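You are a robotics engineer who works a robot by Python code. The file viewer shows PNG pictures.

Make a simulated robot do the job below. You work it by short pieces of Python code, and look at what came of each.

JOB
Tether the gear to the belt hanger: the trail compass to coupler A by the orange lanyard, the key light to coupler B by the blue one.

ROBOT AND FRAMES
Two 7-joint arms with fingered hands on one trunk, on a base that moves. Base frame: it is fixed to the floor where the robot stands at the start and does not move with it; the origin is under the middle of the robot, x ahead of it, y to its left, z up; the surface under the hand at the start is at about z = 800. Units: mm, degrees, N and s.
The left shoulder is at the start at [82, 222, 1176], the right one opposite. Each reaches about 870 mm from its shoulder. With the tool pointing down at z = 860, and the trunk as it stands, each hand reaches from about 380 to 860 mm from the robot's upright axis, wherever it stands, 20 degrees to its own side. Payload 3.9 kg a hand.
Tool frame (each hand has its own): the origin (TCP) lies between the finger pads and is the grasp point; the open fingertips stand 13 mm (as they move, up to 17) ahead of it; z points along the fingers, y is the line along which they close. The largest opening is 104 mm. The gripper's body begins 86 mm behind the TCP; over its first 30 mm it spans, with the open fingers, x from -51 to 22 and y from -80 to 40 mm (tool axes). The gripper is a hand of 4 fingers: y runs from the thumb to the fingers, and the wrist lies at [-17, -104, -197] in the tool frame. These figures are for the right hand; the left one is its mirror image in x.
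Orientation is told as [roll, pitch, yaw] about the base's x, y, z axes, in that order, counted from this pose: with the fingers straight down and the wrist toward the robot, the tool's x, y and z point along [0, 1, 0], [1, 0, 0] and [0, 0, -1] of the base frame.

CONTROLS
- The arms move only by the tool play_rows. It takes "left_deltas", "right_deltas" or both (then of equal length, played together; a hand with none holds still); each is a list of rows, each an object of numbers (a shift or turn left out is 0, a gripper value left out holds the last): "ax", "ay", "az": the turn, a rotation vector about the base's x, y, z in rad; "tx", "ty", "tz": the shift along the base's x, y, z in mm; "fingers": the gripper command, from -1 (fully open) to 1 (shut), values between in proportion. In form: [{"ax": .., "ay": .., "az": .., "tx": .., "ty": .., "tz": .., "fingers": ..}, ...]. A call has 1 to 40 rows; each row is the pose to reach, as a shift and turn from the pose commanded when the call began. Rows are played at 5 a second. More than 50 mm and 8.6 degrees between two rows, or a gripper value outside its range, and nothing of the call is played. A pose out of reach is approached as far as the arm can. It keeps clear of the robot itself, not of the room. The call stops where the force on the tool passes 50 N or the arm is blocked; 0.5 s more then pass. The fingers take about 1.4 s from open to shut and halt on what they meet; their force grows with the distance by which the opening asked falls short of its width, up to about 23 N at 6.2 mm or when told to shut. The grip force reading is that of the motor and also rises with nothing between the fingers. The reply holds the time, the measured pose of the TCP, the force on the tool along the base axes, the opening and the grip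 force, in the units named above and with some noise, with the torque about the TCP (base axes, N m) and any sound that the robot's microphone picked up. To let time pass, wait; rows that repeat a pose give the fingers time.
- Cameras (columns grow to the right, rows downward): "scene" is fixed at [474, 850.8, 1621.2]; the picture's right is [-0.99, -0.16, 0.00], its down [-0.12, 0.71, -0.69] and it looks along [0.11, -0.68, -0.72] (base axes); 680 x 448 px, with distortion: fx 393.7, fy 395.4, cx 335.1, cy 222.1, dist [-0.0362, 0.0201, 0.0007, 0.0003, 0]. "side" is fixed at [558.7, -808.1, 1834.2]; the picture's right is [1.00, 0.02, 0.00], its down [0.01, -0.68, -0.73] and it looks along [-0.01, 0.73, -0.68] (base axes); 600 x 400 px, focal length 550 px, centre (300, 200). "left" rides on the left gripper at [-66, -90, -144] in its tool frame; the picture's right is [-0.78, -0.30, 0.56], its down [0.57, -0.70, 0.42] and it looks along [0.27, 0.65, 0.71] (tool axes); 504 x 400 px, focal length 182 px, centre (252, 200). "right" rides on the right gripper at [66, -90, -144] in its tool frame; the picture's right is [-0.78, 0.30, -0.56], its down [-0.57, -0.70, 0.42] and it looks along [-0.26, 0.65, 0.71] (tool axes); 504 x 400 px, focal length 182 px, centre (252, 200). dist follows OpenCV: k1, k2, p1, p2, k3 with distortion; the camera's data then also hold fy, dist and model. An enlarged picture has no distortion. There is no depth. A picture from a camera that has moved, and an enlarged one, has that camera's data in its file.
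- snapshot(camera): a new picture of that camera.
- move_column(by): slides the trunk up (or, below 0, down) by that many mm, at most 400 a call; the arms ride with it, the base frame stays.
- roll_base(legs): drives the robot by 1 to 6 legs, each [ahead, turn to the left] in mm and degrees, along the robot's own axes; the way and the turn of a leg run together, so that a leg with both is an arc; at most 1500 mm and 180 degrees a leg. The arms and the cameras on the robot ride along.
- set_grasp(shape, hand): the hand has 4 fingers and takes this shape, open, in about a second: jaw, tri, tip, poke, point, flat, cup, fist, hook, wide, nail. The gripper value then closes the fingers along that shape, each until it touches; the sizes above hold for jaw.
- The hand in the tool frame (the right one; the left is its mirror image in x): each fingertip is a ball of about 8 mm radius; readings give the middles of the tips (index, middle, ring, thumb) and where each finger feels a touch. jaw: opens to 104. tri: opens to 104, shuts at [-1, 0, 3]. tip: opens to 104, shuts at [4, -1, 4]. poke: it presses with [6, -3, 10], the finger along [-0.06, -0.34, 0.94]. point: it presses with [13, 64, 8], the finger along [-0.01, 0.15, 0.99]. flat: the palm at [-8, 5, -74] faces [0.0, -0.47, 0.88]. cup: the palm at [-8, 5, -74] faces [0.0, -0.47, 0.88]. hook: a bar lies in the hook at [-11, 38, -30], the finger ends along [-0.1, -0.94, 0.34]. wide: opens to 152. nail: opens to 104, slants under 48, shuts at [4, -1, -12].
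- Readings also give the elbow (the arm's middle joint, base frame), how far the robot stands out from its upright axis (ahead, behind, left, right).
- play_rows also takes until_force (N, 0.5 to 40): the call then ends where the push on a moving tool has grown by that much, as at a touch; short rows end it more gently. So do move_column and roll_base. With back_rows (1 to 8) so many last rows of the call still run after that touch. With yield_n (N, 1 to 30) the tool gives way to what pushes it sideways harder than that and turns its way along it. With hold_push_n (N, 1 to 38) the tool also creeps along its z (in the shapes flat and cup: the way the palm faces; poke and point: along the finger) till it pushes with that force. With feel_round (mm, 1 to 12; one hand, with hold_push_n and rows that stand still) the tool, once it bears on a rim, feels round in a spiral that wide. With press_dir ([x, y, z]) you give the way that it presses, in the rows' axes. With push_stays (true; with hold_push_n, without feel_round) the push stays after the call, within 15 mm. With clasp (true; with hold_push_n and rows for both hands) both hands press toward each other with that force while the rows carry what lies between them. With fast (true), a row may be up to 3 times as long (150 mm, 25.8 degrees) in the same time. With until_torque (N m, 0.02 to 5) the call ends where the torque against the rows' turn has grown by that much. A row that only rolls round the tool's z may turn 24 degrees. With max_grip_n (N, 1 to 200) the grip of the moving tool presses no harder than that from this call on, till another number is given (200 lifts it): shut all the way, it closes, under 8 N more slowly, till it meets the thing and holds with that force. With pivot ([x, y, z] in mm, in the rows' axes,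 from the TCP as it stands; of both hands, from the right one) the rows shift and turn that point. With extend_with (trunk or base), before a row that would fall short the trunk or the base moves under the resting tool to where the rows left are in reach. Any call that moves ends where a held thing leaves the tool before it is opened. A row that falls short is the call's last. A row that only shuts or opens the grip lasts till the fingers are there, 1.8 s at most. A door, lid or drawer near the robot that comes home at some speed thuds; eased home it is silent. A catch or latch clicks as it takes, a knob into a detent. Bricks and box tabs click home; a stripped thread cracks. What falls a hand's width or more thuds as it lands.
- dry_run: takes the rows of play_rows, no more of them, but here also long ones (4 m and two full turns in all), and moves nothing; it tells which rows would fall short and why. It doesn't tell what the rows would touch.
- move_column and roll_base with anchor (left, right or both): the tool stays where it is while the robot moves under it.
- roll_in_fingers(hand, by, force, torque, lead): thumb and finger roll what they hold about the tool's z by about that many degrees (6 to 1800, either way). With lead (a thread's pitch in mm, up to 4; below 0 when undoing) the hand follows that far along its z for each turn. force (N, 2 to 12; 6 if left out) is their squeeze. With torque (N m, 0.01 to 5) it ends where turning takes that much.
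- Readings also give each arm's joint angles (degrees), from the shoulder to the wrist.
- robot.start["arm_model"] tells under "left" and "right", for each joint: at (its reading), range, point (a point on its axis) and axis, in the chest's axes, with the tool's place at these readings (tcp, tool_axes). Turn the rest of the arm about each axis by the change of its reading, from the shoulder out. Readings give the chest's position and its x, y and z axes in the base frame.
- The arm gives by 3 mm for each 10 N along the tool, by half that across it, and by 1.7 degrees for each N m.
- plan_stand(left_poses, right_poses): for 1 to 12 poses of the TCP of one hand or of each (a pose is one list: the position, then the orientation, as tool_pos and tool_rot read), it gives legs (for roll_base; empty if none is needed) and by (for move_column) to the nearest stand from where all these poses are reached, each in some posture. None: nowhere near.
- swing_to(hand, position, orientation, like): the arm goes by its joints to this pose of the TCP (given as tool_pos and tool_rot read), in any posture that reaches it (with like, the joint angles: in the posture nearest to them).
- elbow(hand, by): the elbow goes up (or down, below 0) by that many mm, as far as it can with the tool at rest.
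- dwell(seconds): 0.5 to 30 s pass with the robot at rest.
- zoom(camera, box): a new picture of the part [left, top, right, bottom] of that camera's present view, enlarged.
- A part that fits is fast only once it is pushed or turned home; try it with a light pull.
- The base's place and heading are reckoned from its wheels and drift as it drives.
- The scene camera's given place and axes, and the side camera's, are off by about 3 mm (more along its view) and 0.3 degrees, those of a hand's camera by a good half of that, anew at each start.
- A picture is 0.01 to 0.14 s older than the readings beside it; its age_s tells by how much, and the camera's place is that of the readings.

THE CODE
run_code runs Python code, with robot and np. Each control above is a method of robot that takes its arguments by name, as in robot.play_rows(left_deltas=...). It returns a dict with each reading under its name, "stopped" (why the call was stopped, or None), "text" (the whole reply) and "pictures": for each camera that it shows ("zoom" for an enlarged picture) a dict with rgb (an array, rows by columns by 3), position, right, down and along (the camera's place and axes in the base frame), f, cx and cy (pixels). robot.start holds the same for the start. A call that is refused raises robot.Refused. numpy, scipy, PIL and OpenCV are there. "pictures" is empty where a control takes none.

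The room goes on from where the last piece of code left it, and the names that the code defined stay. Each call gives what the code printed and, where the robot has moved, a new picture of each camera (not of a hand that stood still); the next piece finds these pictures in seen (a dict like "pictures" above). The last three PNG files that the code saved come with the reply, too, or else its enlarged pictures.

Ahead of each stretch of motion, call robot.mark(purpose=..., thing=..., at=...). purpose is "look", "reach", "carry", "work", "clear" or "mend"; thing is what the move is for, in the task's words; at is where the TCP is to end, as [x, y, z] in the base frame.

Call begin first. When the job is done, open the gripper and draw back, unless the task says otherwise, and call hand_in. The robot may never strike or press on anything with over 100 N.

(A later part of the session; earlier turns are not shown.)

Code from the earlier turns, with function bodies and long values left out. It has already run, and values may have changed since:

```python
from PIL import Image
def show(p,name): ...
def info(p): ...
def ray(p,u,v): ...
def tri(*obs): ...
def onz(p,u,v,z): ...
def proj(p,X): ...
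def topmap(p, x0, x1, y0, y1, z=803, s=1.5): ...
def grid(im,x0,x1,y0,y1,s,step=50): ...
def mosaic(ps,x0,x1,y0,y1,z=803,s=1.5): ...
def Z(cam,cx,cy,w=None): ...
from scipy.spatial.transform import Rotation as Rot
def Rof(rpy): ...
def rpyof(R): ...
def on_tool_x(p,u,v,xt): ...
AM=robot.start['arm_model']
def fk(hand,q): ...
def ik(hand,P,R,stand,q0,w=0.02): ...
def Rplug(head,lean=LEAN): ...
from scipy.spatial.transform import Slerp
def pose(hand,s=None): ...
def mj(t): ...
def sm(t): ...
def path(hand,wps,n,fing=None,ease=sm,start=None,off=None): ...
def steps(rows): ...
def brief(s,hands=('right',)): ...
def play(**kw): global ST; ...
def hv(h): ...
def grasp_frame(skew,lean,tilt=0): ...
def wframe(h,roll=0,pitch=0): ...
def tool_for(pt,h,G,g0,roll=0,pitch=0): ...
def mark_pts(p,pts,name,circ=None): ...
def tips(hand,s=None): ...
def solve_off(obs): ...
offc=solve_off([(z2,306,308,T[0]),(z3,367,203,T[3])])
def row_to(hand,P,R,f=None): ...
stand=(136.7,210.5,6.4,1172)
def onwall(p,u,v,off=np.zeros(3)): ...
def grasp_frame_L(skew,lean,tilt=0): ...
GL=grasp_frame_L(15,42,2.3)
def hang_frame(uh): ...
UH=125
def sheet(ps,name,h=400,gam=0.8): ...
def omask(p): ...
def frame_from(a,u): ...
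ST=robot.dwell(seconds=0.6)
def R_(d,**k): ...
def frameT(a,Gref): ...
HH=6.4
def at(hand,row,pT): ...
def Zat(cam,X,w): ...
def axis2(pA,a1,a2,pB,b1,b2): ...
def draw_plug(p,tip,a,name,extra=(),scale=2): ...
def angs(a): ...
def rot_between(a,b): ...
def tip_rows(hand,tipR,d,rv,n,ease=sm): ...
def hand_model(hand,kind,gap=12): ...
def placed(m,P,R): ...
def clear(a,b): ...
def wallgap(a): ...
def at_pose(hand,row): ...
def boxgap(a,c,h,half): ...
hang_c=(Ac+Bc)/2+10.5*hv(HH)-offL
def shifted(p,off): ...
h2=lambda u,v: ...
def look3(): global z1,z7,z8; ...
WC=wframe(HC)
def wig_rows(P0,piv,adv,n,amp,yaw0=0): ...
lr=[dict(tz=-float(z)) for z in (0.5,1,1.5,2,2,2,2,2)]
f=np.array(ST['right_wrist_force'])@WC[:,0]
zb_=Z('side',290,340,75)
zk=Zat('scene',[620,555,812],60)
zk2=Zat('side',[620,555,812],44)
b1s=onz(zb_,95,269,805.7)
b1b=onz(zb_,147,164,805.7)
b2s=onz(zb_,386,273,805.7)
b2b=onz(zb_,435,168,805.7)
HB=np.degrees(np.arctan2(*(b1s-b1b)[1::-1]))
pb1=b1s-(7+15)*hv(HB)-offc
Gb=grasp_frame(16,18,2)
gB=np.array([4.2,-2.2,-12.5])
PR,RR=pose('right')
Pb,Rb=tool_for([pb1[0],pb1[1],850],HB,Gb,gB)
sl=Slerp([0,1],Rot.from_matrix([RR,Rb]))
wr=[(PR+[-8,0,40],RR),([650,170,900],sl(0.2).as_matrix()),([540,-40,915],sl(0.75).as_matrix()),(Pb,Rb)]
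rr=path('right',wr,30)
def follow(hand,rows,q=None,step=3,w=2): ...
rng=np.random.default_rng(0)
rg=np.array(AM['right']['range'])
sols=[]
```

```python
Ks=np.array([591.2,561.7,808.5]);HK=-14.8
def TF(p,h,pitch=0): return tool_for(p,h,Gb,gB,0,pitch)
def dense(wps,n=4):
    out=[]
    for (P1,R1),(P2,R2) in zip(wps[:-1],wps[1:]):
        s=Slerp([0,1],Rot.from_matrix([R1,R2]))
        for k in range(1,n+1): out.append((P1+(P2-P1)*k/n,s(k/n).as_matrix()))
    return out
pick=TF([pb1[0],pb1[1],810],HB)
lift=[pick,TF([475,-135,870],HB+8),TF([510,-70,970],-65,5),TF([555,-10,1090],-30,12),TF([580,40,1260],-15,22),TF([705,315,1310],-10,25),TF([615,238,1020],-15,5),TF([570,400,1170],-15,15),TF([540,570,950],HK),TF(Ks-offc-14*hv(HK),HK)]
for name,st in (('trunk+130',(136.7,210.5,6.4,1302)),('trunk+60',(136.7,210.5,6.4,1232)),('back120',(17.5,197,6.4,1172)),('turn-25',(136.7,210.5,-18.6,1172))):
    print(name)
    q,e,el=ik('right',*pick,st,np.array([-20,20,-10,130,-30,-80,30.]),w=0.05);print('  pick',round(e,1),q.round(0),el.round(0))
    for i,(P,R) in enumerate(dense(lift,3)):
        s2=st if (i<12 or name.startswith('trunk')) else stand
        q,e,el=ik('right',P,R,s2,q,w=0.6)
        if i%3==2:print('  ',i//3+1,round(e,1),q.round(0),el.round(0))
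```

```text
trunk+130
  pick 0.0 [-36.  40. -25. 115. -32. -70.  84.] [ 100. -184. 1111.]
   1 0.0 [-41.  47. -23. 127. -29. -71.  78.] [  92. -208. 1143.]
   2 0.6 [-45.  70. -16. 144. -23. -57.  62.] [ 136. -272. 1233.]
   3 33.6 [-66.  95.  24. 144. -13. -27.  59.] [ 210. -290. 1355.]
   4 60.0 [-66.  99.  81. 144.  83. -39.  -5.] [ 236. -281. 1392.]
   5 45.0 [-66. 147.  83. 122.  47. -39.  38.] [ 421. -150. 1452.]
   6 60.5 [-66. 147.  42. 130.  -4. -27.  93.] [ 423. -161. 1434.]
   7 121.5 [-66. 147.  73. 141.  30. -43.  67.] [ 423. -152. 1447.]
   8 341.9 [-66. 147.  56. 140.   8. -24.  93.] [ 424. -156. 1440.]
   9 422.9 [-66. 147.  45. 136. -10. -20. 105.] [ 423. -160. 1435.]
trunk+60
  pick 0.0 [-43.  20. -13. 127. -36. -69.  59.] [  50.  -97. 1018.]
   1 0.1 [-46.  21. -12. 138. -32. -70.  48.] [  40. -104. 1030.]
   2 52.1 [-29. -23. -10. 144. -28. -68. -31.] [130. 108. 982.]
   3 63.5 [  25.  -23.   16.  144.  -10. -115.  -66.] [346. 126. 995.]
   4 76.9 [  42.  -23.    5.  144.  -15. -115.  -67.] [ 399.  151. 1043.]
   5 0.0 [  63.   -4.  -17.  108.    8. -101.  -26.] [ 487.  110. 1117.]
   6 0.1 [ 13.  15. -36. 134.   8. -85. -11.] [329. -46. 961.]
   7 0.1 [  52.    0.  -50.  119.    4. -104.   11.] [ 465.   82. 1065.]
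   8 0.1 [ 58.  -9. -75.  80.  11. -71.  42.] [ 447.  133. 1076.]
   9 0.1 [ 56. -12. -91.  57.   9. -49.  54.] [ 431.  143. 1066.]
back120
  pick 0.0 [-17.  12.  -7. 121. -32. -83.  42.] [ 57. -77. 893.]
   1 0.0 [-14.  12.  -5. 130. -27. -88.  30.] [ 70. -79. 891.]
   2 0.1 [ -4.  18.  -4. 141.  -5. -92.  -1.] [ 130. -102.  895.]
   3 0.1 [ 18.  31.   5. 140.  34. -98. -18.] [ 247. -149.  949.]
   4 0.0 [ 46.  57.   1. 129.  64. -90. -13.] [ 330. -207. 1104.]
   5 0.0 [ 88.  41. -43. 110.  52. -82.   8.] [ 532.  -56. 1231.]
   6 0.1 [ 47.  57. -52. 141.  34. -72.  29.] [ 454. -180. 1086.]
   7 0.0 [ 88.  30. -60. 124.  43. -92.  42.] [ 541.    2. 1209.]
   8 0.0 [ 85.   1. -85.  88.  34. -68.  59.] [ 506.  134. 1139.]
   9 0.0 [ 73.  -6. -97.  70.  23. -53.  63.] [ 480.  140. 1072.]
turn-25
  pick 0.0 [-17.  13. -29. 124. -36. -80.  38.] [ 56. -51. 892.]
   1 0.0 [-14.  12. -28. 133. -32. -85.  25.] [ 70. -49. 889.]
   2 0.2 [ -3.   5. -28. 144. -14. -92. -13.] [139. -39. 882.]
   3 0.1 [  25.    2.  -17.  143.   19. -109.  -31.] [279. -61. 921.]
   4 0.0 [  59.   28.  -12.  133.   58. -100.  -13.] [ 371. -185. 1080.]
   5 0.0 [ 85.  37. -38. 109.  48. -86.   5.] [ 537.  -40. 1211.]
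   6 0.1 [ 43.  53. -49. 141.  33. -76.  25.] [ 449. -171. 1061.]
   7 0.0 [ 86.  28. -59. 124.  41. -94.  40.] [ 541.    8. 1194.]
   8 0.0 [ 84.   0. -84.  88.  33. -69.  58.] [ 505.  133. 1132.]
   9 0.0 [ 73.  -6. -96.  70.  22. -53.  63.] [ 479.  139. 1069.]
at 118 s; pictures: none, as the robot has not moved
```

```python
PR,RR=pose('right');PL,RL=pose('left')
RLh=hang_frame(UH)@GL.T
sl=Slerp([0,1],Rot.from_matrix([RL,RLh]))
wl=[(PL+[0,0,45],RL),([745,290,915],sl(0.25).as_matrix()),([625,375,930],RLh)]
wr=[(PR+[-4,0,28],RR),([690,170,900],RR),([670,90,960],RR)]
lr=path('left',wl,22);rr=path('right',wr,22)
for k,q in enumerate(lr):q['fingers']=float(np.interp(k,[0,8,18],[-0.35,-0.35,0.1]))
print(steps(lr),steps(rr));print(robot.dry_run(right_deltas=rr,left_deltas=lr)['text'])
for k in range(0,22,3):
    A_=placed(hand_model('right','nail',26),*at_pose('right',rr[k]));B_=placed(hand_model('left','tip',52*(1-lr[k]['fingers'])),*at_pose('left',lr[k]))
    print(k,clear(A_,B_)[0],'hanger',boxgap(B_,hang_c,HH,np.array([10.5,65,33])),'wall',wallgap(B_),'low',(B_[:,2]-B_[:,3]).min().round(0))
qa=follow('right',rr,step=11);follow('left',lr,step=4)
st2=(136.7-129.2,210.5-14.5,6.4,1172)
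Pb,Rb=TF([pb1[0],pb1[1],900],HB)
qb,e,el=ik('right',Pb,Rb,st2,np.array([-10,25,-10,125,-25,-85,35.]),w=0.3);print(qb,e,el)
Rz=Rot.from_euler('z',6.4,degrees=True).as_matrix()
for u in np.linspace(0,1,9):
    P,R,pts=fk('right',qa+(qb-qa)*u);P=Rz@P+[st2[0],st2[1],st2[3]];A_=placed(hand_model('right','nail',26),P,Rz@R)
    print(round(u,2),P.round(0),'lowest',(A_[:,2]-A_[:,3]).min().round(0),'elbow',(Rz@pts[3]+[st2[0],st2[1],st2[3]]).round(0))
```

```text
(np.float64(30.0), np.float64(10.6)) (np.float64(17.0), np.float64(0.0))
every row is in reach
left fingertips at the last pose, as now bent (base frame): [[651.0, 389.0, 927.0], [590.0, 409.0, 958.0], [575.0, 420.0, 949.0], [605.0, 347.0, 933.0]]
right fingertips at the last pose, as now bent (base frame): [[662.0, 105.0, 969.0], [652.0, 87.0, 1016.0], [664.0, 78.0, 1030.0], [660.0, 82.0, 971.0]]
0 8.3 hanger 94.2 wall 21.1 low 806.0
3 16.4 hanger 107.5 wall 21.5 low 849.0
6 17.7 hanger 77.8 wall 35.1 low 888.0
9 60.6 hanger 71.5 wall 60.3 low 900.0
12 127.0 hanger 71.2 wall 103.0 low 910.0
15 176.7 hanger 83.3 wall 137.7 low 918.0
18 204.3 hanger 102.1 wall 170.5 low 916.0
21 213.1 hanger 109.5 wall 181.7 low 913.0
10 0.3 [  16.   37.  -16.  113. -136.   62.  148.] [ 357. -152.  955.]
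21 0.4 [   9.   46.    0.  121. -121.   69.  142.] [ 324. -199.  977.]
3 0.3 [  93.   23. -125.   50.    1.   44.   90.] [ 491.  473. 1190.]
7 1.0 [  95.   50. -120.   84.    5.   23.  103.] [ 443.  591. 1242.]
11 1.1 [  79.   73. -105.  112.    4.   -8.  121.] [ 358.  681. 1212.]
15 0.8 [ 66.  82. -98. 130.  -2. -36. 152.] [ 305.  709. 1197.]
19 0.4 [ 62.  82. -96. 140.   2. -56. 167.] [ 300.  712. 1186.]
[ -7.3   9.4  -2.2 128.4 -31.3 -95.9  29.2] 0.03874815861274144 [ 97.7 -65.2 885.3]
0.0 [541.  76. 960.] lowest 960.0 elbow [ 195. -213.  977.]
0.12 [ 554.  135. 1030.] lowest 1013.0 elbow [ 185. -198.  960.]
0.25 [ 566.  145. 1115.] lowest 1046.0 elbow [ 174. -182.  943.]
0.38 [ 582.  100. 1184.] lowest 1067.0 elbow [ 162. -165.  929.]
0.5 [ 598.   17. 1208.] lowest 1063.0 elbow [ 150. -147.  916.]
0.62 [ 605.  -76. 1174.] lowest 1055.0 elbow [ 137. -127.  905.]
0.75 [ 589. -146. 1090.] lowest 1044.0 elbow [ 124. -107.  896.]
0.88 [ 543. -174.  983.] lowest 964.0 elbow [111. -86. 890.]
1.0 [ 470. -156.  890.] lowest 891.0 elbow [ 98. -65. 885.]
at 118 s; pictures: scene, side
```

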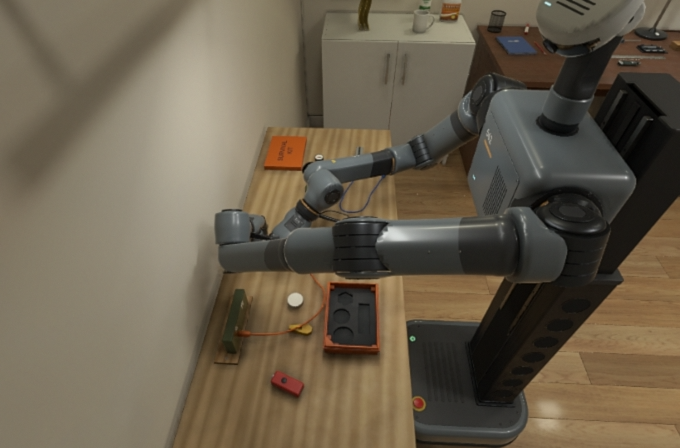

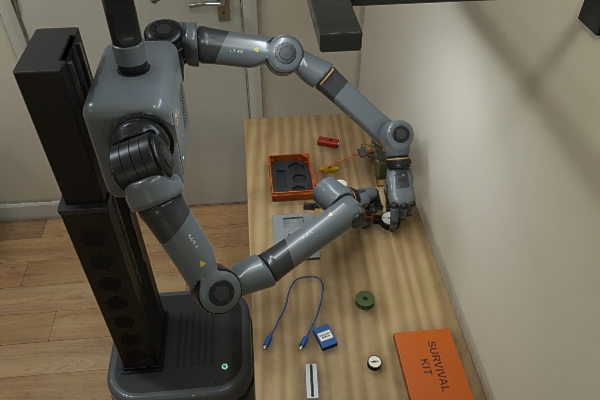

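```python
robot.mark(purpose='clear',thing='trail compass',at=[670,90,960])
play(right_deltas=[R_(2*WC[:,0]-2*WC[:,1]+[0,0,-0.5]),R_(2*WC[:,0]-2*WC[:,1]+[0,0,-0.5],fingers=0.5)],left_deltas=[dict(tz=1.5),dict(tz=2,fingers=-0.35)]);brief(ST,('right','left'))
PR,RR=pose('right');PL,RL=pose('left');sl=Slerp([0,1],Rot.from_matrix([RL,RLh]))
wl=[(PL+[0,0,45],RL),([745,290,915],sl(0.25).as_matrix()),([625,375,930],RLh)]
wr=[(PR+[-4,0,28],RR),([690,170,900],RR),([675,70,950],RR)]
lr=path('left',wl,29);rr=path('right',wr,29)
for k,q in enumerate(lr):q['fingers']=float(np.interp(k,[0,10,24],[-0.35,-0.35,0.1]))
print(steps(lr),steps(rr))
play(right_deltas=rr,left_deltas=lr);brief(ST,('right','left'))
z5=Zat('scene',[745,217,812],70);z6=Zat('scene',[720,460,825],70)
```

```text
t 120.0 stopped: None
right pos [721.7, 221.7, 803.0] rot [-23.9, -7.8, 65.1] F [-0.1, 0.4, -0.7] M [0.0, 0.01, 0.0] gap 25.7 grip 0.0
   tips [[9.1, 20.0, -12.2], [-10.7, -3.5, -46.0], [-29.9, -6.5, -55.4], [0.4, -22.1, -12.7]] q [18.3, 28.8, -25.0, 96.6, -143.0, 49.7, 144.9] elbow [364.0, -109.9, 937.1]
left pos [777.8, 216.4, 814.5] rot [0.9, -1.4, -81.7] F [-0.2, -0.8, -0.5] M [0.01, 0.01, 0.01] gap 71.8 grip 0.0
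   tips [[-11.1, 41.7, 4.0], [11.4, -3.6, -46.4], [30.0, -7.3, -55.0], [-0.1, -44.4, 3.0]] q [86.6, 18.1, -126.0, 43.3, 2.5, 43.6, 85.8] elbow [492.6, 461.8, 1153.1]
  > left joints allow a turn about the tool's z of: [10.0, -60.0]
  > right joints allow a turn about the tool's z of: [20.0, -110.0]
(np.float64(22.7), np.float64(8.0)) (np.float64(13.5), np.float64(0.0))
t 126.2 stopped: None
right pos [674.0, 68.9, 948.3] rot [-24.0, -7.8, 65.1] F [0.0, -0.8, -1.1] M [0.02, -0.02, 0.02] gap 25.7 grip 0.0
   tips [[9.1, 20.0, -12.2], [-10.7, -3.5, -46.0], [-29.7, -6.9, -53.8], [0.4, -22.1, -12.7]] q [5.3, 48.8, 1.1, 118.9, -116.9, 64.4, 139.0] elbow [311.7, -211.9, 990.0]
left pos [625.1, 374.2, 929.9] rot [-47.1, 9.5, 46.8] F [-0.1, 0.5, -0.7] M [0.0, 0.01, 0.04] gap 47.2 grip 0.0
   tips [[-9.7, 29.6, 4.3], [11.6, -3.7, -46.7], [30.5, -7.2, -54.5], [0.3, -32.8, 3.2]] q [45.8, 78.6, -79.4, 140.4, 3.8, -61.4, 161.4] elbow [287.4, 710.6, 1142.9]
  > left joints allow a turn about the tool's z of: [60.0, -70.0]
  > right joints allow a turn about the tool's z of: [40.0, -350.0]
at 126 s; pictures: scene, right, left, side, 322_zoom.png, 324_zoom.png
```

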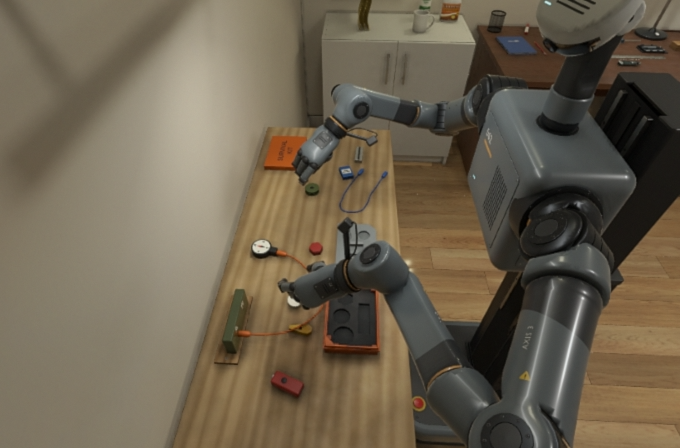

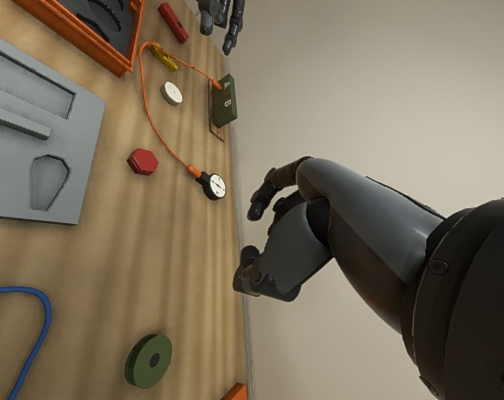

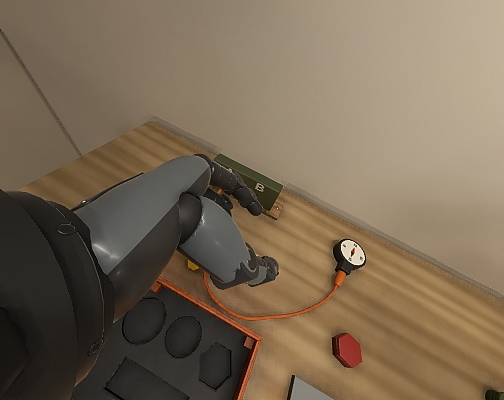

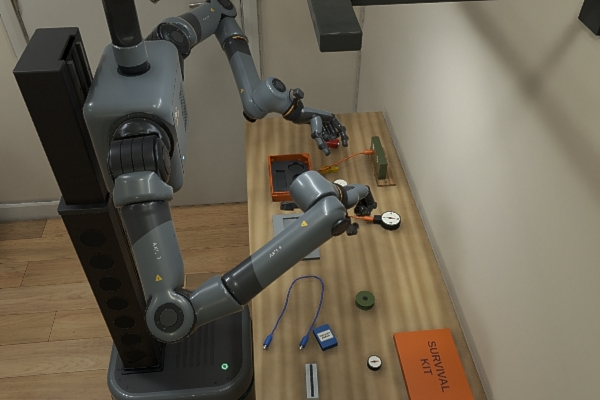

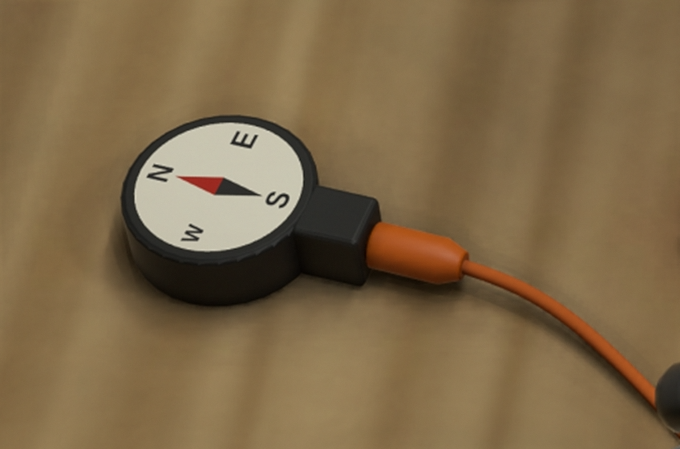

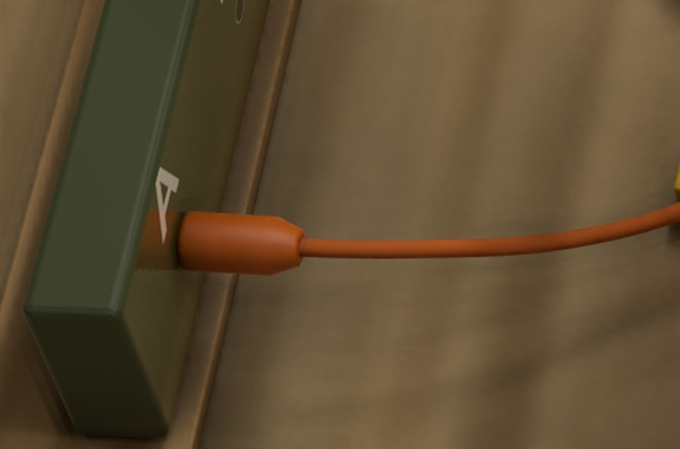

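```python
Pb,Rb=TF([pb1[0],pb1[1],900],HB)
robot.mark(purpose='reach',thing='blue lanyard',at=[float(Pb[0]),float(Pb[1]),800.])
ST=robot.roll_base(legs=[[-130,0]]);brief(ST,('right','left'));print(ST['robot x, y, heading'],ST['chest position'])
try:
    ST=robot.swing_to(hand='right',position=[float(v) for v in Pb],orientation=[float(v) for v in rpyof(Rb)],like=[-7,15,-5,127,-30,-92,32]);brief(ST,('right',))
except robot.Refused as e: print('refused',e)
```

```text
t 127.8 stopped: None
right pos [544.6, 55.7, 948.9] rot [-24.0, -7.9, 65.1] F [-0.7, -0.5, 0.0] M [-0.02, -0.02, 0.0] gap 25.7 grip 0.0
   tips [[9.1, 20.0, -12.2], [-10.7, -3.5, -46.0], [-29.7, -6.9, -53.8], [0.4, -22.1, -12.7]] q [5.3, 48.8, 1.1, 118.9, -117.0, 64.4, 139.0] elbow [184.8, -229.8, 988.3]
left pos [495.0, 357.9, 930.8] rot [-47.2, 9.4, 46.9] F [0.1, 0.8, -0.1] M [0.03, 0.0, -0.01] gap 47.2 grip 0.1
   tips [[-9.7, 29.6, 4.3], [11.6, -3.7, -46.7], [30.5, -7.2, -54.5], [0.3, -32.8, 3.2]] q [45.8, 78.6, -79.5, 140.5, 3.7, -61.4, 161.5] elbow [158.1, 698.1, 1145.1]
[7.1, 194.6, 6.7] [6.3, 195.6, 1175.6]
t 131.7 stopped: None
right pos [470.5, -156.5, 889.5] rot [-16.9, -6.9, -34.9] F [-0.2, 0.1, -0.7] M [-0.01, -0.01, 0.02] gap 25.7 grip 0.0
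   tips [[9.1, 20.0, -12.2], [-10.7, -3.5, -46.0], [-29.7, -6.9, -53.8], [0.4, -22.1, -12.7]] q [-9.8, 28.5, -8.3, 130.7, -18.4, -101.1, 45.5] elbow [94.7, -153.5, 919.5]
at 132 s; pictures: scene, right, left, side
```

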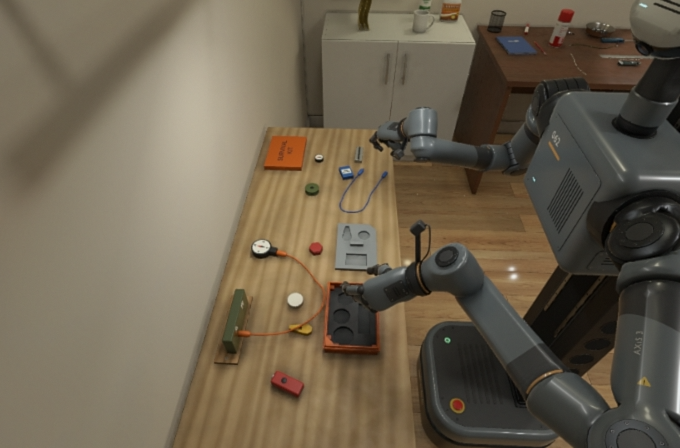

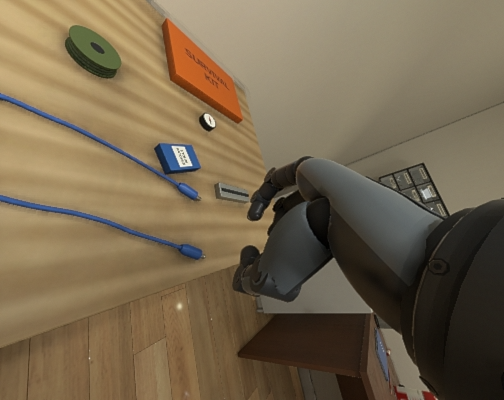

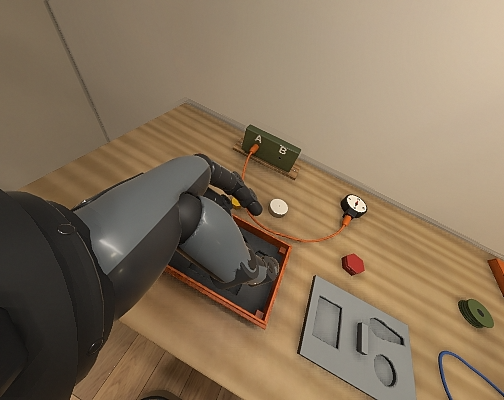

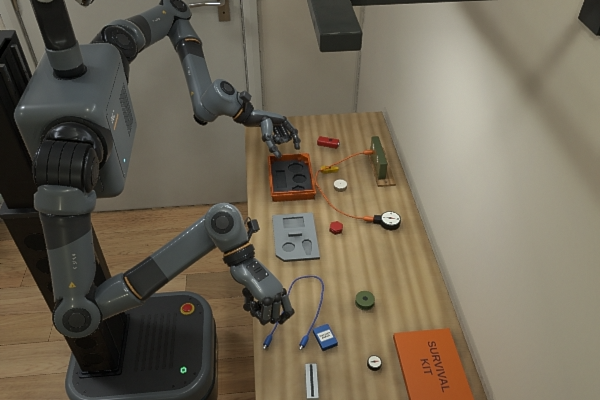

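```python
TR=tips('right');print(TR)
m=(TR[0]+TR[3])/2+offc
z5=Zat('scene',m+[0,0,-5],50);z7=Zat('side',m,50);z1=Z('right',215,235,110)
mark_pts(z5,[],'a.png',[(t+offc,8) for t in TR]);mark_pts(z7,[],'b.png',[(t+offc,8) for t in TR]);mark_pts(z1,[b1s-offc,b1b-offc,b2s-offc,b2b-offc],'c.png',[(TR[0],8),(TR[3],8)])
```

```text
[[ 492.9 -157.2  900.9]
 [ 464.8 -148.7  935.9]
 [ 451.6 -158.9  948.3]
 [ 453.7 -139.8  898.8]]
at 132 s; pictures: a.png, b.png, c.png
```

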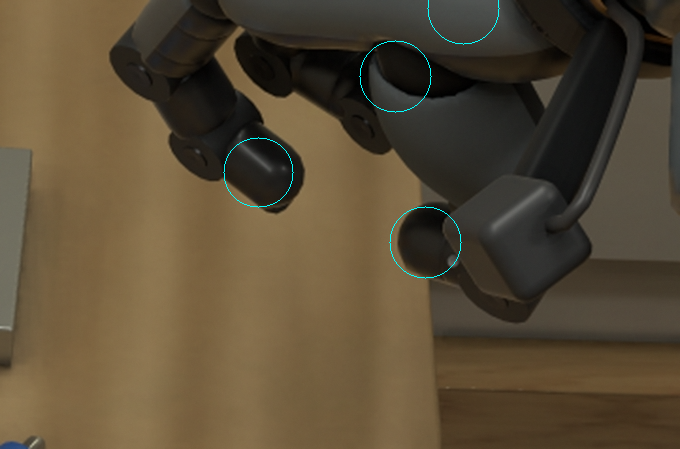

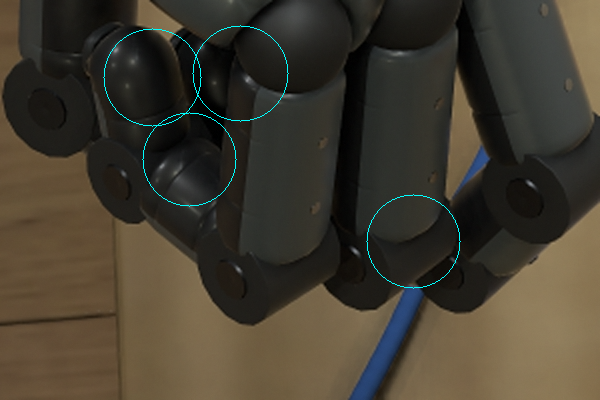

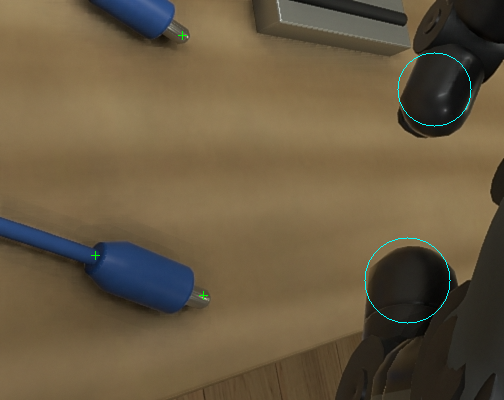

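```python
offR=np.array([6.4,-1.7,-0.4])
pb1=b1s-(7+14.5)*hv(HB)-offR;pb1[2]=814
Pg,Rg=TF(pb1,HB)
rows=path('right',[(Pg,Rg)],9)
play(right_deltas=rows)
rows=[dict(tz=-float(z)) for z in np.arange(1,9)]
play(right_deltas=rows,until_force=2.5);brief(ST);TR=tips('right');print(TR,(TR[0]+TR[3])/2,pb1)
z1=Z('right',250,240,84);z5=Zat('scene',pb1+offR,45)
Image.fromarray(z1['rgb']).save('a.png');mark_pts(z5,[pb1+offR-[0,0,8]],'b.png',[(TR[0]+offR,8),(TR[3]+offR,8)])
```

```text
t 136.0 stopped: stopped in row 8 (right hand): the force on the tool changed by as much as was asked; the commanded pose now lies on the row's line, as far along as the tool got
right pos [470.4, -154.7, 798.9] rot [-16.6, -6.6, -35.0] F [-0.4, -0.6, 0.4] M [0.03, 0.01, 0.03] gap 25.7 grip 0.0
   tips [[9.1, 20.0, -12.2], [-10.7, -3.5, -46.0], [-29.7, -6.9, -53.8], [0.4, -22.1, -12.7]] q [-15.2, 26.9, -12.7, 120.2, -22.6, -87.8, 53.8] elbow [67.3, -148.4, 914.9]
  > right_touch: [-, -, -, [3.4, -25.1, -5.0]]
  > right joints allow a turn about the tool's z of: [90.0, -270.0]
  > stopped in row 8 (right hand): the force on the tool changed by as much as was asked; the commanded pose now lies on the row's line, as far along as the tool got
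[[ 492.8 -155.5  810.2]
 [ 464.8 -147.2  845.3]
 [ 451.6 -157.5  857.8]
 [ 453.6 -138.   808.3]] [ 473.2 -146.8  809.3] [ 473.1 -148.7  814. ]
at 136 s; pictures: scene, right, side, a.png, b.png
```

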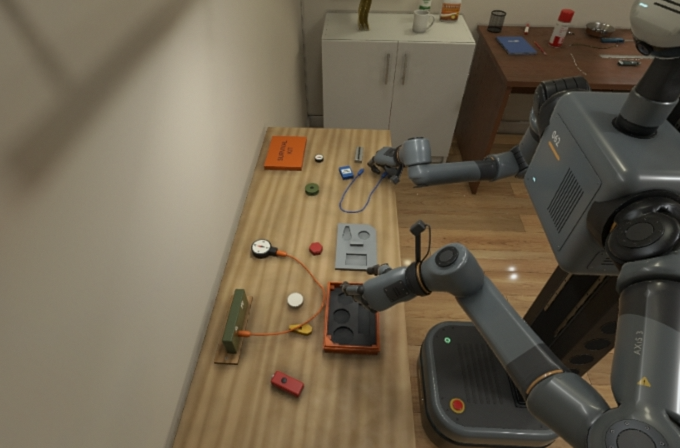

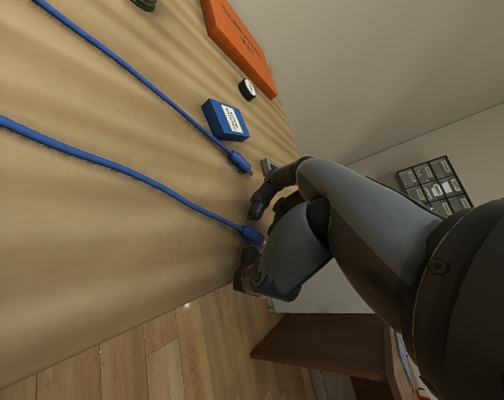

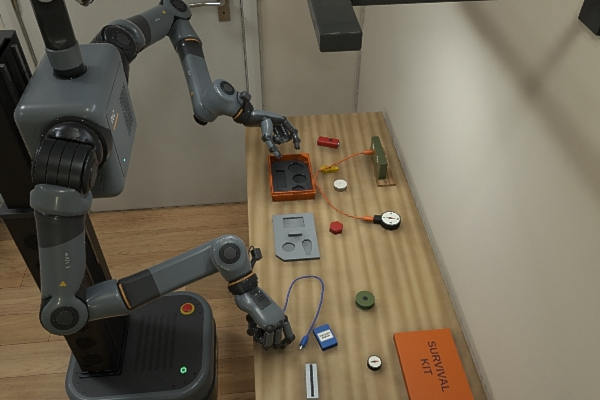

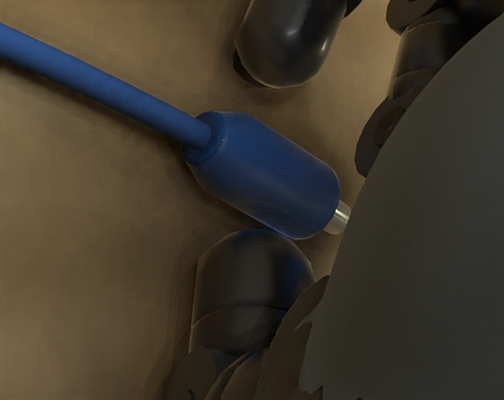

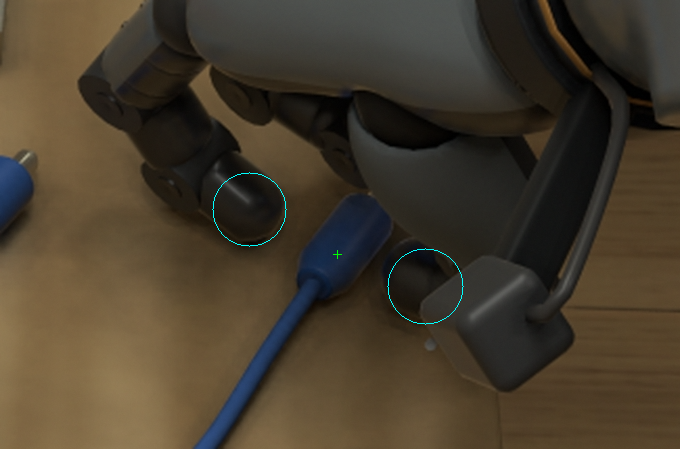

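```python
import inspect
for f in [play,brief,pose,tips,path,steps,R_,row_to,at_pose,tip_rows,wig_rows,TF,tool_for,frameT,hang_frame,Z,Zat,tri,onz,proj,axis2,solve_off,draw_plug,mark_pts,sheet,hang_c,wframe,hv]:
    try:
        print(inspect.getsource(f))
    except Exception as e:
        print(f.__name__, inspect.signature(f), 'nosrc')
brief(ST,['left','right'])
```

```text
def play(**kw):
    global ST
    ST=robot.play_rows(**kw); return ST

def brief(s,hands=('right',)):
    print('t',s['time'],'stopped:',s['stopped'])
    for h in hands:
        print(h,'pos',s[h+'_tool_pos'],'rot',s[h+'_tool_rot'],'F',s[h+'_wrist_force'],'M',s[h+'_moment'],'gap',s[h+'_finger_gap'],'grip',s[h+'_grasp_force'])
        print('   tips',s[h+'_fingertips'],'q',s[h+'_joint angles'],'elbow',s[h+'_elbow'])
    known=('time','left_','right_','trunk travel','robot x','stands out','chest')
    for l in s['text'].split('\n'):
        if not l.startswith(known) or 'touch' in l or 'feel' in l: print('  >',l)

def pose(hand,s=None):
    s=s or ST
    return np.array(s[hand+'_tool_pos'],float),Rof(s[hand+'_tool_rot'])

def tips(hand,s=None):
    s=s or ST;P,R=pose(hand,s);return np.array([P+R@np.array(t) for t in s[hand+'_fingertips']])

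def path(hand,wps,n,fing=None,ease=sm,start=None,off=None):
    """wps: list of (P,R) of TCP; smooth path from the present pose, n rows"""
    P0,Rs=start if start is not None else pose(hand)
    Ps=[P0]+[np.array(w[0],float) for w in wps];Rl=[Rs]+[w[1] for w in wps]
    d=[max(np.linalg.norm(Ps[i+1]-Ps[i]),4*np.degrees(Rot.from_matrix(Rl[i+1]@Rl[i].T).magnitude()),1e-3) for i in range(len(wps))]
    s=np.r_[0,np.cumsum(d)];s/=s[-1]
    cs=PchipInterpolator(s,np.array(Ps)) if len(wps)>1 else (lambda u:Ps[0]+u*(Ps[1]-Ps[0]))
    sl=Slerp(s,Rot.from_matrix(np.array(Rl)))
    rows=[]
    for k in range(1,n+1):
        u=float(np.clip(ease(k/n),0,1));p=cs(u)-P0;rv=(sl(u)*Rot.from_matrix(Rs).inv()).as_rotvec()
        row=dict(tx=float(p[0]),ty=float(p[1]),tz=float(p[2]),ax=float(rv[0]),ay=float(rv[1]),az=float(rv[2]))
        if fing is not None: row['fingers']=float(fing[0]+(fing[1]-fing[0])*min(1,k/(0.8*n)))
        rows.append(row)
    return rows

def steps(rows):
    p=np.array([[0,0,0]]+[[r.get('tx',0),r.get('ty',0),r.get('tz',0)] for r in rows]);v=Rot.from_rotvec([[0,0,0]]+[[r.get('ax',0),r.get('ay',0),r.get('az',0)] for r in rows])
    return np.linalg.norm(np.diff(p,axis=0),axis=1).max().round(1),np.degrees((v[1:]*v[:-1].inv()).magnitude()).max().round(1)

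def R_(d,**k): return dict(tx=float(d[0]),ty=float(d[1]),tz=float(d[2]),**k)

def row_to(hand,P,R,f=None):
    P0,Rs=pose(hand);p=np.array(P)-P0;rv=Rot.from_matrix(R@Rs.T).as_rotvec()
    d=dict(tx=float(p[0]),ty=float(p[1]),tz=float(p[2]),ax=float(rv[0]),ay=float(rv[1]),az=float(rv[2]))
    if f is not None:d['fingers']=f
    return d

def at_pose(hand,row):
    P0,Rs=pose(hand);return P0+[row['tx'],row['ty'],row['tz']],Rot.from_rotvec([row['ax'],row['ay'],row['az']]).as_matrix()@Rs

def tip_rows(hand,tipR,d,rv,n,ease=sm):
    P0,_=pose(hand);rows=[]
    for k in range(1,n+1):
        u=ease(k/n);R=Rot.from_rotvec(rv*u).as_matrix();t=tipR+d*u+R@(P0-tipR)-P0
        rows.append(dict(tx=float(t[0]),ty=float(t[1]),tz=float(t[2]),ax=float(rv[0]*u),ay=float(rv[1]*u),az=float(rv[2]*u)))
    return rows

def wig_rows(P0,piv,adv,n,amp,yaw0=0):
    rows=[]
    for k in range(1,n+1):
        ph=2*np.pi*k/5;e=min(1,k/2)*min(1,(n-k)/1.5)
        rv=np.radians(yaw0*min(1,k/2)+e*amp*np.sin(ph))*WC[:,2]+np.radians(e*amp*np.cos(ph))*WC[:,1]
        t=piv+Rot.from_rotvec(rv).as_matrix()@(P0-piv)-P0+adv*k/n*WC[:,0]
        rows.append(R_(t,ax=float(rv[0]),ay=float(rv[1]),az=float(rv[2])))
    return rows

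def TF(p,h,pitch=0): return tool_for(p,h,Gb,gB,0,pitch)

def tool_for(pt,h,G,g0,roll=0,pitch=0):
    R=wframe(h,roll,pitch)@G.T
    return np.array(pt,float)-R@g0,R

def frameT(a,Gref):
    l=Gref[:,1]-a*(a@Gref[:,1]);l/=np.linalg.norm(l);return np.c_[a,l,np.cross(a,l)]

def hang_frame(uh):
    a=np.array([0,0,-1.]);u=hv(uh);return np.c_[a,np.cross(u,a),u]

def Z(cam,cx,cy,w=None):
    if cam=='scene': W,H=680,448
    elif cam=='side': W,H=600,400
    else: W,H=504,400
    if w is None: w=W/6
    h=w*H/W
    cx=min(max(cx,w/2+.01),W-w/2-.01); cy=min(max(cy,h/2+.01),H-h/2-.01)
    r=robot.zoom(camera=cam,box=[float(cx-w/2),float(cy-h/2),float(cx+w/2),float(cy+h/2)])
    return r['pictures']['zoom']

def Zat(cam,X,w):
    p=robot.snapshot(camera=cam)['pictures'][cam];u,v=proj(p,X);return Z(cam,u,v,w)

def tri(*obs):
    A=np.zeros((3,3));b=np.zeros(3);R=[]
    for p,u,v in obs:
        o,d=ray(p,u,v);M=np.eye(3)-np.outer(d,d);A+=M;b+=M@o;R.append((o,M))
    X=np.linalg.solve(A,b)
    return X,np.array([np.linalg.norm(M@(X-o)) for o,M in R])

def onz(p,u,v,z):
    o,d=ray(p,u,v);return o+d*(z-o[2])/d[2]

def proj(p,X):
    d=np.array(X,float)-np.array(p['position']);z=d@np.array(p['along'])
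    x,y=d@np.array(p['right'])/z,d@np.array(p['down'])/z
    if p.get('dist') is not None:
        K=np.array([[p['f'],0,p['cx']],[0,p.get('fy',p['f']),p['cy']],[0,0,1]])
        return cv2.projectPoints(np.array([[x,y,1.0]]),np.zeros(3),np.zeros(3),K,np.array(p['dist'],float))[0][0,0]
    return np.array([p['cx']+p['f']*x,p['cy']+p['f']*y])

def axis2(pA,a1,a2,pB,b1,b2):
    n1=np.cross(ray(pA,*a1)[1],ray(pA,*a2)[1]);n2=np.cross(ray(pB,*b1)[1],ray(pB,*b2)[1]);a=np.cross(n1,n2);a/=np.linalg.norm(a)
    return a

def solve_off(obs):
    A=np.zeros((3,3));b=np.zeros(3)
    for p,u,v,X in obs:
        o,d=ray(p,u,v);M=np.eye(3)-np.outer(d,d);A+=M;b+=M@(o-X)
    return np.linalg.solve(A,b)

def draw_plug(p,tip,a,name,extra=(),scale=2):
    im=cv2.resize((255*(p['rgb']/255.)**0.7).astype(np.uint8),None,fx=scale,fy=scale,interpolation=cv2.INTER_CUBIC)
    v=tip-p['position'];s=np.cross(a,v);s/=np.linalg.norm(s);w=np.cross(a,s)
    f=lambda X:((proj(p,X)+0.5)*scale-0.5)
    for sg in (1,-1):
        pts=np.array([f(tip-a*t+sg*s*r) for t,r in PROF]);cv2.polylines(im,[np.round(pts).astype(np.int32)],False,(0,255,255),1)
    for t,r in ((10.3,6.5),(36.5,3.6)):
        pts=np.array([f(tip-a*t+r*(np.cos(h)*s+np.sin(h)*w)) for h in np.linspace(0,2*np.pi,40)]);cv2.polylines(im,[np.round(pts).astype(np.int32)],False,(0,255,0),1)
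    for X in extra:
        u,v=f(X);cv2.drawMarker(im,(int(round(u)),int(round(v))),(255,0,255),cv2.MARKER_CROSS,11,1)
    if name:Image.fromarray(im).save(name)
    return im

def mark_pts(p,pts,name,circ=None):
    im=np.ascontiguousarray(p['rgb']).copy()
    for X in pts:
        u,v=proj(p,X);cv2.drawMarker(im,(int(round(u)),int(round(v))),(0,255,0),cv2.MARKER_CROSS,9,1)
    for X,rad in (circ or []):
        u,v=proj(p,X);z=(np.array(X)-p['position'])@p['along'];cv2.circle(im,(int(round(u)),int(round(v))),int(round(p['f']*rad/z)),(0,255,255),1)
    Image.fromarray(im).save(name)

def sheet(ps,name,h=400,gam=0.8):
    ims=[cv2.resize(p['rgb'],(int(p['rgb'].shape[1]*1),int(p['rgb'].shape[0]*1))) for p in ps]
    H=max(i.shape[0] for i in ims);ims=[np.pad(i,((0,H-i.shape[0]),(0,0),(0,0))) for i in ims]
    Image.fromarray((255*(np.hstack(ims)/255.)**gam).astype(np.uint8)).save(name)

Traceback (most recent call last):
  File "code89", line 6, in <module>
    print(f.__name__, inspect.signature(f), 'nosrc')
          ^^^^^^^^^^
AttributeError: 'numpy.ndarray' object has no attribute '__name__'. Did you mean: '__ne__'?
at 136 s; pictures: none, as the robot has not moved
```

```python
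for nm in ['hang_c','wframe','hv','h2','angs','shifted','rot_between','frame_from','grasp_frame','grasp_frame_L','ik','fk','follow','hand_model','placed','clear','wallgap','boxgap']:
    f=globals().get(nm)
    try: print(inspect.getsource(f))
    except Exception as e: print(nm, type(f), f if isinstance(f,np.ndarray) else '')
brief(ST,['left','right'])
print(tips('right'))
S=robot.snapshot(camera='scene')['pictures']['scene'];D=robot.snapshot(camera='side')['pictures']['side'];Rr=robot.snapshot(camera='right')['pictures']['right']
Image.fromarray(S['rgb']).save('s.png')
a=Zat('side',[520,-130,805],200);Image.fromarray(a['rgb']).save('a.png')
P,R=pose('right')
b=Zat('right',tips('right')[[0,-1]].mean(0),150);Image.fromarray(b['rgb']).save('b.png')
```

```text
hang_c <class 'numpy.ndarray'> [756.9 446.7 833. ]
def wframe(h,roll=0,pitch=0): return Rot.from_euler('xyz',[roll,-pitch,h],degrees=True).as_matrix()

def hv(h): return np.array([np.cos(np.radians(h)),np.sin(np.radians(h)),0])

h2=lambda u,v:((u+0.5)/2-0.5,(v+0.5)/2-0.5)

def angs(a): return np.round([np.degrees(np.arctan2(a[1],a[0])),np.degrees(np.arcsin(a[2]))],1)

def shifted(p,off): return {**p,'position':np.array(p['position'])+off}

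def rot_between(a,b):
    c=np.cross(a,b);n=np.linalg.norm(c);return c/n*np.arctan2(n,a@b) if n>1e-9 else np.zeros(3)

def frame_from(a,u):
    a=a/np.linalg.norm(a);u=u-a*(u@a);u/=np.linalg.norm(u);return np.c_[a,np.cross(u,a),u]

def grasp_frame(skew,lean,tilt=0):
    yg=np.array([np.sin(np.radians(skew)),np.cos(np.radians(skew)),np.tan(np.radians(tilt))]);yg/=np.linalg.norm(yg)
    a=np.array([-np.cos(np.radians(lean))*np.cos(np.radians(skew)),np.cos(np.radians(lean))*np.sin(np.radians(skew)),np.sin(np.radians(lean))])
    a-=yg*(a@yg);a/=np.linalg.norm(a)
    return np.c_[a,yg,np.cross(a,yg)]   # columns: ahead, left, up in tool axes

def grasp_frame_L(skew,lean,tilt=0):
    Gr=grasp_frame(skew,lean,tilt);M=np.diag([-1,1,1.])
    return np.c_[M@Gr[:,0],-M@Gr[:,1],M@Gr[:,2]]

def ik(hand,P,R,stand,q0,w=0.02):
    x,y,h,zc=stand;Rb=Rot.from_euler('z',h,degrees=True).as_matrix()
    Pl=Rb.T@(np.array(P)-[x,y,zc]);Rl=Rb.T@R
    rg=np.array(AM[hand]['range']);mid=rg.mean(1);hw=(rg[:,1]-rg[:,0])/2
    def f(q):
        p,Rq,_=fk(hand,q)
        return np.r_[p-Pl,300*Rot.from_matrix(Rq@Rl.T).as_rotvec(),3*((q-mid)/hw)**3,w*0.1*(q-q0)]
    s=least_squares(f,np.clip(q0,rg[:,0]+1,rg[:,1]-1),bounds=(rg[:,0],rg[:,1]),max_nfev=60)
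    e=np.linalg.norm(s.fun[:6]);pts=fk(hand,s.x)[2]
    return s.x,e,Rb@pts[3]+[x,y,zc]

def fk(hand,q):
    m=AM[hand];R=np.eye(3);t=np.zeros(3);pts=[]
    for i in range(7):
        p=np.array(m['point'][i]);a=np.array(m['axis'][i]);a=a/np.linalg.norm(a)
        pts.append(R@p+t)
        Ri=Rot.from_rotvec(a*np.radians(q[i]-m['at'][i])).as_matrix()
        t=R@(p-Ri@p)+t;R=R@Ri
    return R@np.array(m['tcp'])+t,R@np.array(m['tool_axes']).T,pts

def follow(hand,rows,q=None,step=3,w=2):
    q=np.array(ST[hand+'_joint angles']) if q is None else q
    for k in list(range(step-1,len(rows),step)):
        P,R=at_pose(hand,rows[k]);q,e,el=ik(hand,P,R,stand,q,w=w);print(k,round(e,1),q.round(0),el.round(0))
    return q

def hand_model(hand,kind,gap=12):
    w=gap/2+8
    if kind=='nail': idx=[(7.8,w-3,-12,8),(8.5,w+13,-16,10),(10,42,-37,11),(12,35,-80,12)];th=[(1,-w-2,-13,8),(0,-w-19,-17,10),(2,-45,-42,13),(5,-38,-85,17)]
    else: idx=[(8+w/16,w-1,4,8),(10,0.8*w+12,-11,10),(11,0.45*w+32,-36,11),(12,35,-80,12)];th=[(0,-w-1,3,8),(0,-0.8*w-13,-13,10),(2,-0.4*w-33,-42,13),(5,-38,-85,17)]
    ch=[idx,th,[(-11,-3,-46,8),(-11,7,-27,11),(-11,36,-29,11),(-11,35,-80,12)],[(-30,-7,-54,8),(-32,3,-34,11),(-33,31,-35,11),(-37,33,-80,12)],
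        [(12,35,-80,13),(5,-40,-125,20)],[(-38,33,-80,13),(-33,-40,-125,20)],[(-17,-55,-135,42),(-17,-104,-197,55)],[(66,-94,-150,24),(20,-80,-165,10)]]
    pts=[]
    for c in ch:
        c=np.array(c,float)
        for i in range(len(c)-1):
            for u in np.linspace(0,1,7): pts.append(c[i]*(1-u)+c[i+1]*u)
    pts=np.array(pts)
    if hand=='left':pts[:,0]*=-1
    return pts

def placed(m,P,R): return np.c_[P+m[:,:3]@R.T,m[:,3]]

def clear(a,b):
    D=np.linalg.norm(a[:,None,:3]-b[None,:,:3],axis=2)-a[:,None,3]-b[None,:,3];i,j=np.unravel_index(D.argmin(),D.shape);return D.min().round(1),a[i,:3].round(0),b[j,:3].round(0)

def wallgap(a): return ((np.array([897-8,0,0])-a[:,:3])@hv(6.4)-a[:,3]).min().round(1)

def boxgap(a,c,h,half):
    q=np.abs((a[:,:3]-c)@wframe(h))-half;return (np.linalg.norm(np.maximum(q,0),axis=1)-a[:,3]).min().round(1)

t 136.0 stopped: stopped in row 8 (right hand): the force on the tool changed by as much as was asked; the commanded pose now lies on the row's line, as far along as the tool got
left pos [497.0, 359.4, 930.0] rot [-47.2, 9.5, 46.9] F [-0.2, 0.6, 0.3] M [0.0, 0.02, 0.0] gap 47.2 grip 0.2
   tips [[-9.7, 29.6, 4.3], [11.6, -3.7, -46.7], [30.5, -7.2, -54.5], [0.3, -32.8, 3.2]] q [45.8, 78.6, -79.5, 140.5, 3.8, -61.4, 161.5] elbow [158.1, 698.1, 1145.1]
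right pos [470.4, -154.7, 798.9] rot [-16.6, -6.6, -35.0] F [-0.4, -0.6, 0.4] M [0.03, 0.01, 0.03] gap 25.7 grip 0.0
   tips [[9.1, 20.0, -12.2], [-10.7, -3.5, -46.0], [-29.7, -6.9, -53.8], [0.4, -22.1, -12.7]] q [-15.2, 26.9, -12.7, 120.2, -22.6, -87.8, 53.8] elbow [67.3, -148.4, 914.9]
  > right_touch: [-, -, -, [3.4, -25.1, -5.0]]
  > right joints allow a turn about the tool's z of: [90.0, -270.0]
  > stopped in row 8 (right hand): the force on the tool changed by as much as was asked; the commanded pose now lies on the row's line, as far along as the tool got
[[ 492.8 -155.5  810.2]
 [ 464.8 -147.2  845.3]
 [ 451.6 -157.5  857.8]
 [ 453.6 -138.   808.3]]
at 136 s; pictures: s.png, a.png, b.png
```

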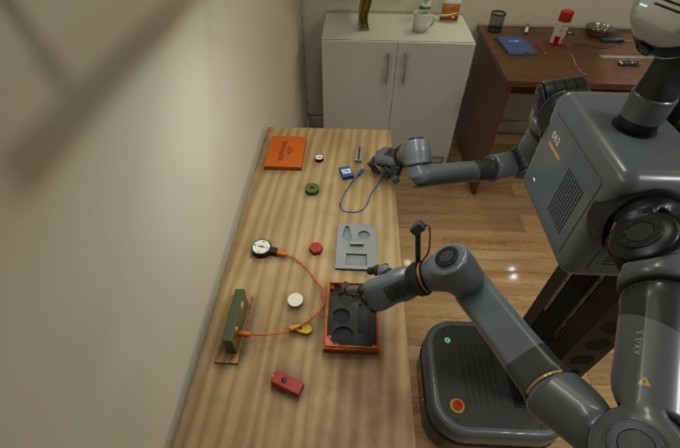

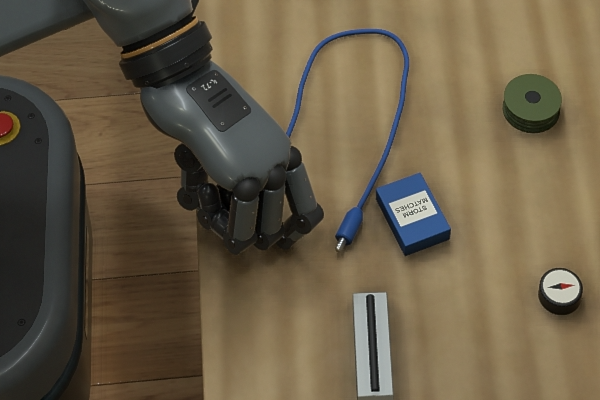

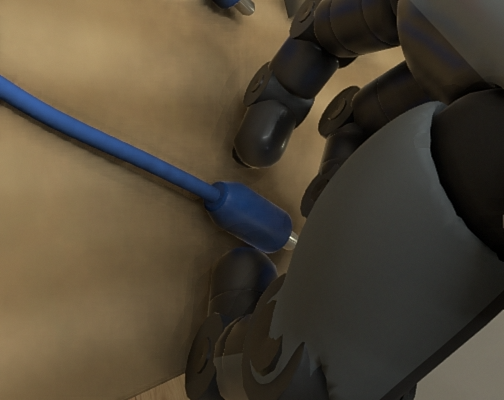

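```python
robot.mark(purpose="reach",thing="blue lanyard plug",at=[470,-154,798])
rv=np.radians(-1.8)*hv(HB); sh=-1.0*hv(HB+90)
k=dict(ax=float(rv[0]),ay=float(rv[1]),az=float(rv[2]))
rows=[R_(sh*0.6,ax=k['ax']*0.6,ay=k['ay']*0.6,az=0.),R_(sh,**k),R_(sh,**k)]+[R_(sh,fingers=1.0,**k) for _ in range(6)]
play(right_deltas=rows,hold_push_n=3,press_dir=[0,0,-1],max_grip_n=5)
brief(ST);print(tips('right'))
b=Zat('right',tips('right')[[0,-1]].mean(0),120);Image.fromarray(b['rgb']).save('b.png')
```

```text
t 138.8 stopped: None
right pos [469.2, -155.5, 798.3] rot [-17.3, -5.0, -34.9] F [-0.3, -0.4, 3.3] M [0.04, -0.03, -0.01] gap 7.5 grip 4.6
   tips [[7.7, 9.0, -12.1], [-10.9, -2.7, -55.5], [-30.3, -5.8, -62.5], [0.8, -15.3, -14.1]] q [-14.4, 26.8, -12.5, 119.9, -21.4, -89.2, 52.5] elbow [71.8, -146.5, 918.5]
  > right_touch: [[8.4, 2.9, -6.8], -, -, [3.7, -8.4, -11.9]]
  > right joints allow a turn about the tool's z of: [80.0, -270.0]
[[ 482.2 -151.2  808.3]
 [ 466.5 -146.2  854.1]
 [ 453.6 -157.3  866.2]
 [ 458.6 -142.1  810.1]]
at 139 s; pictures: scene, right, side, b.png
```

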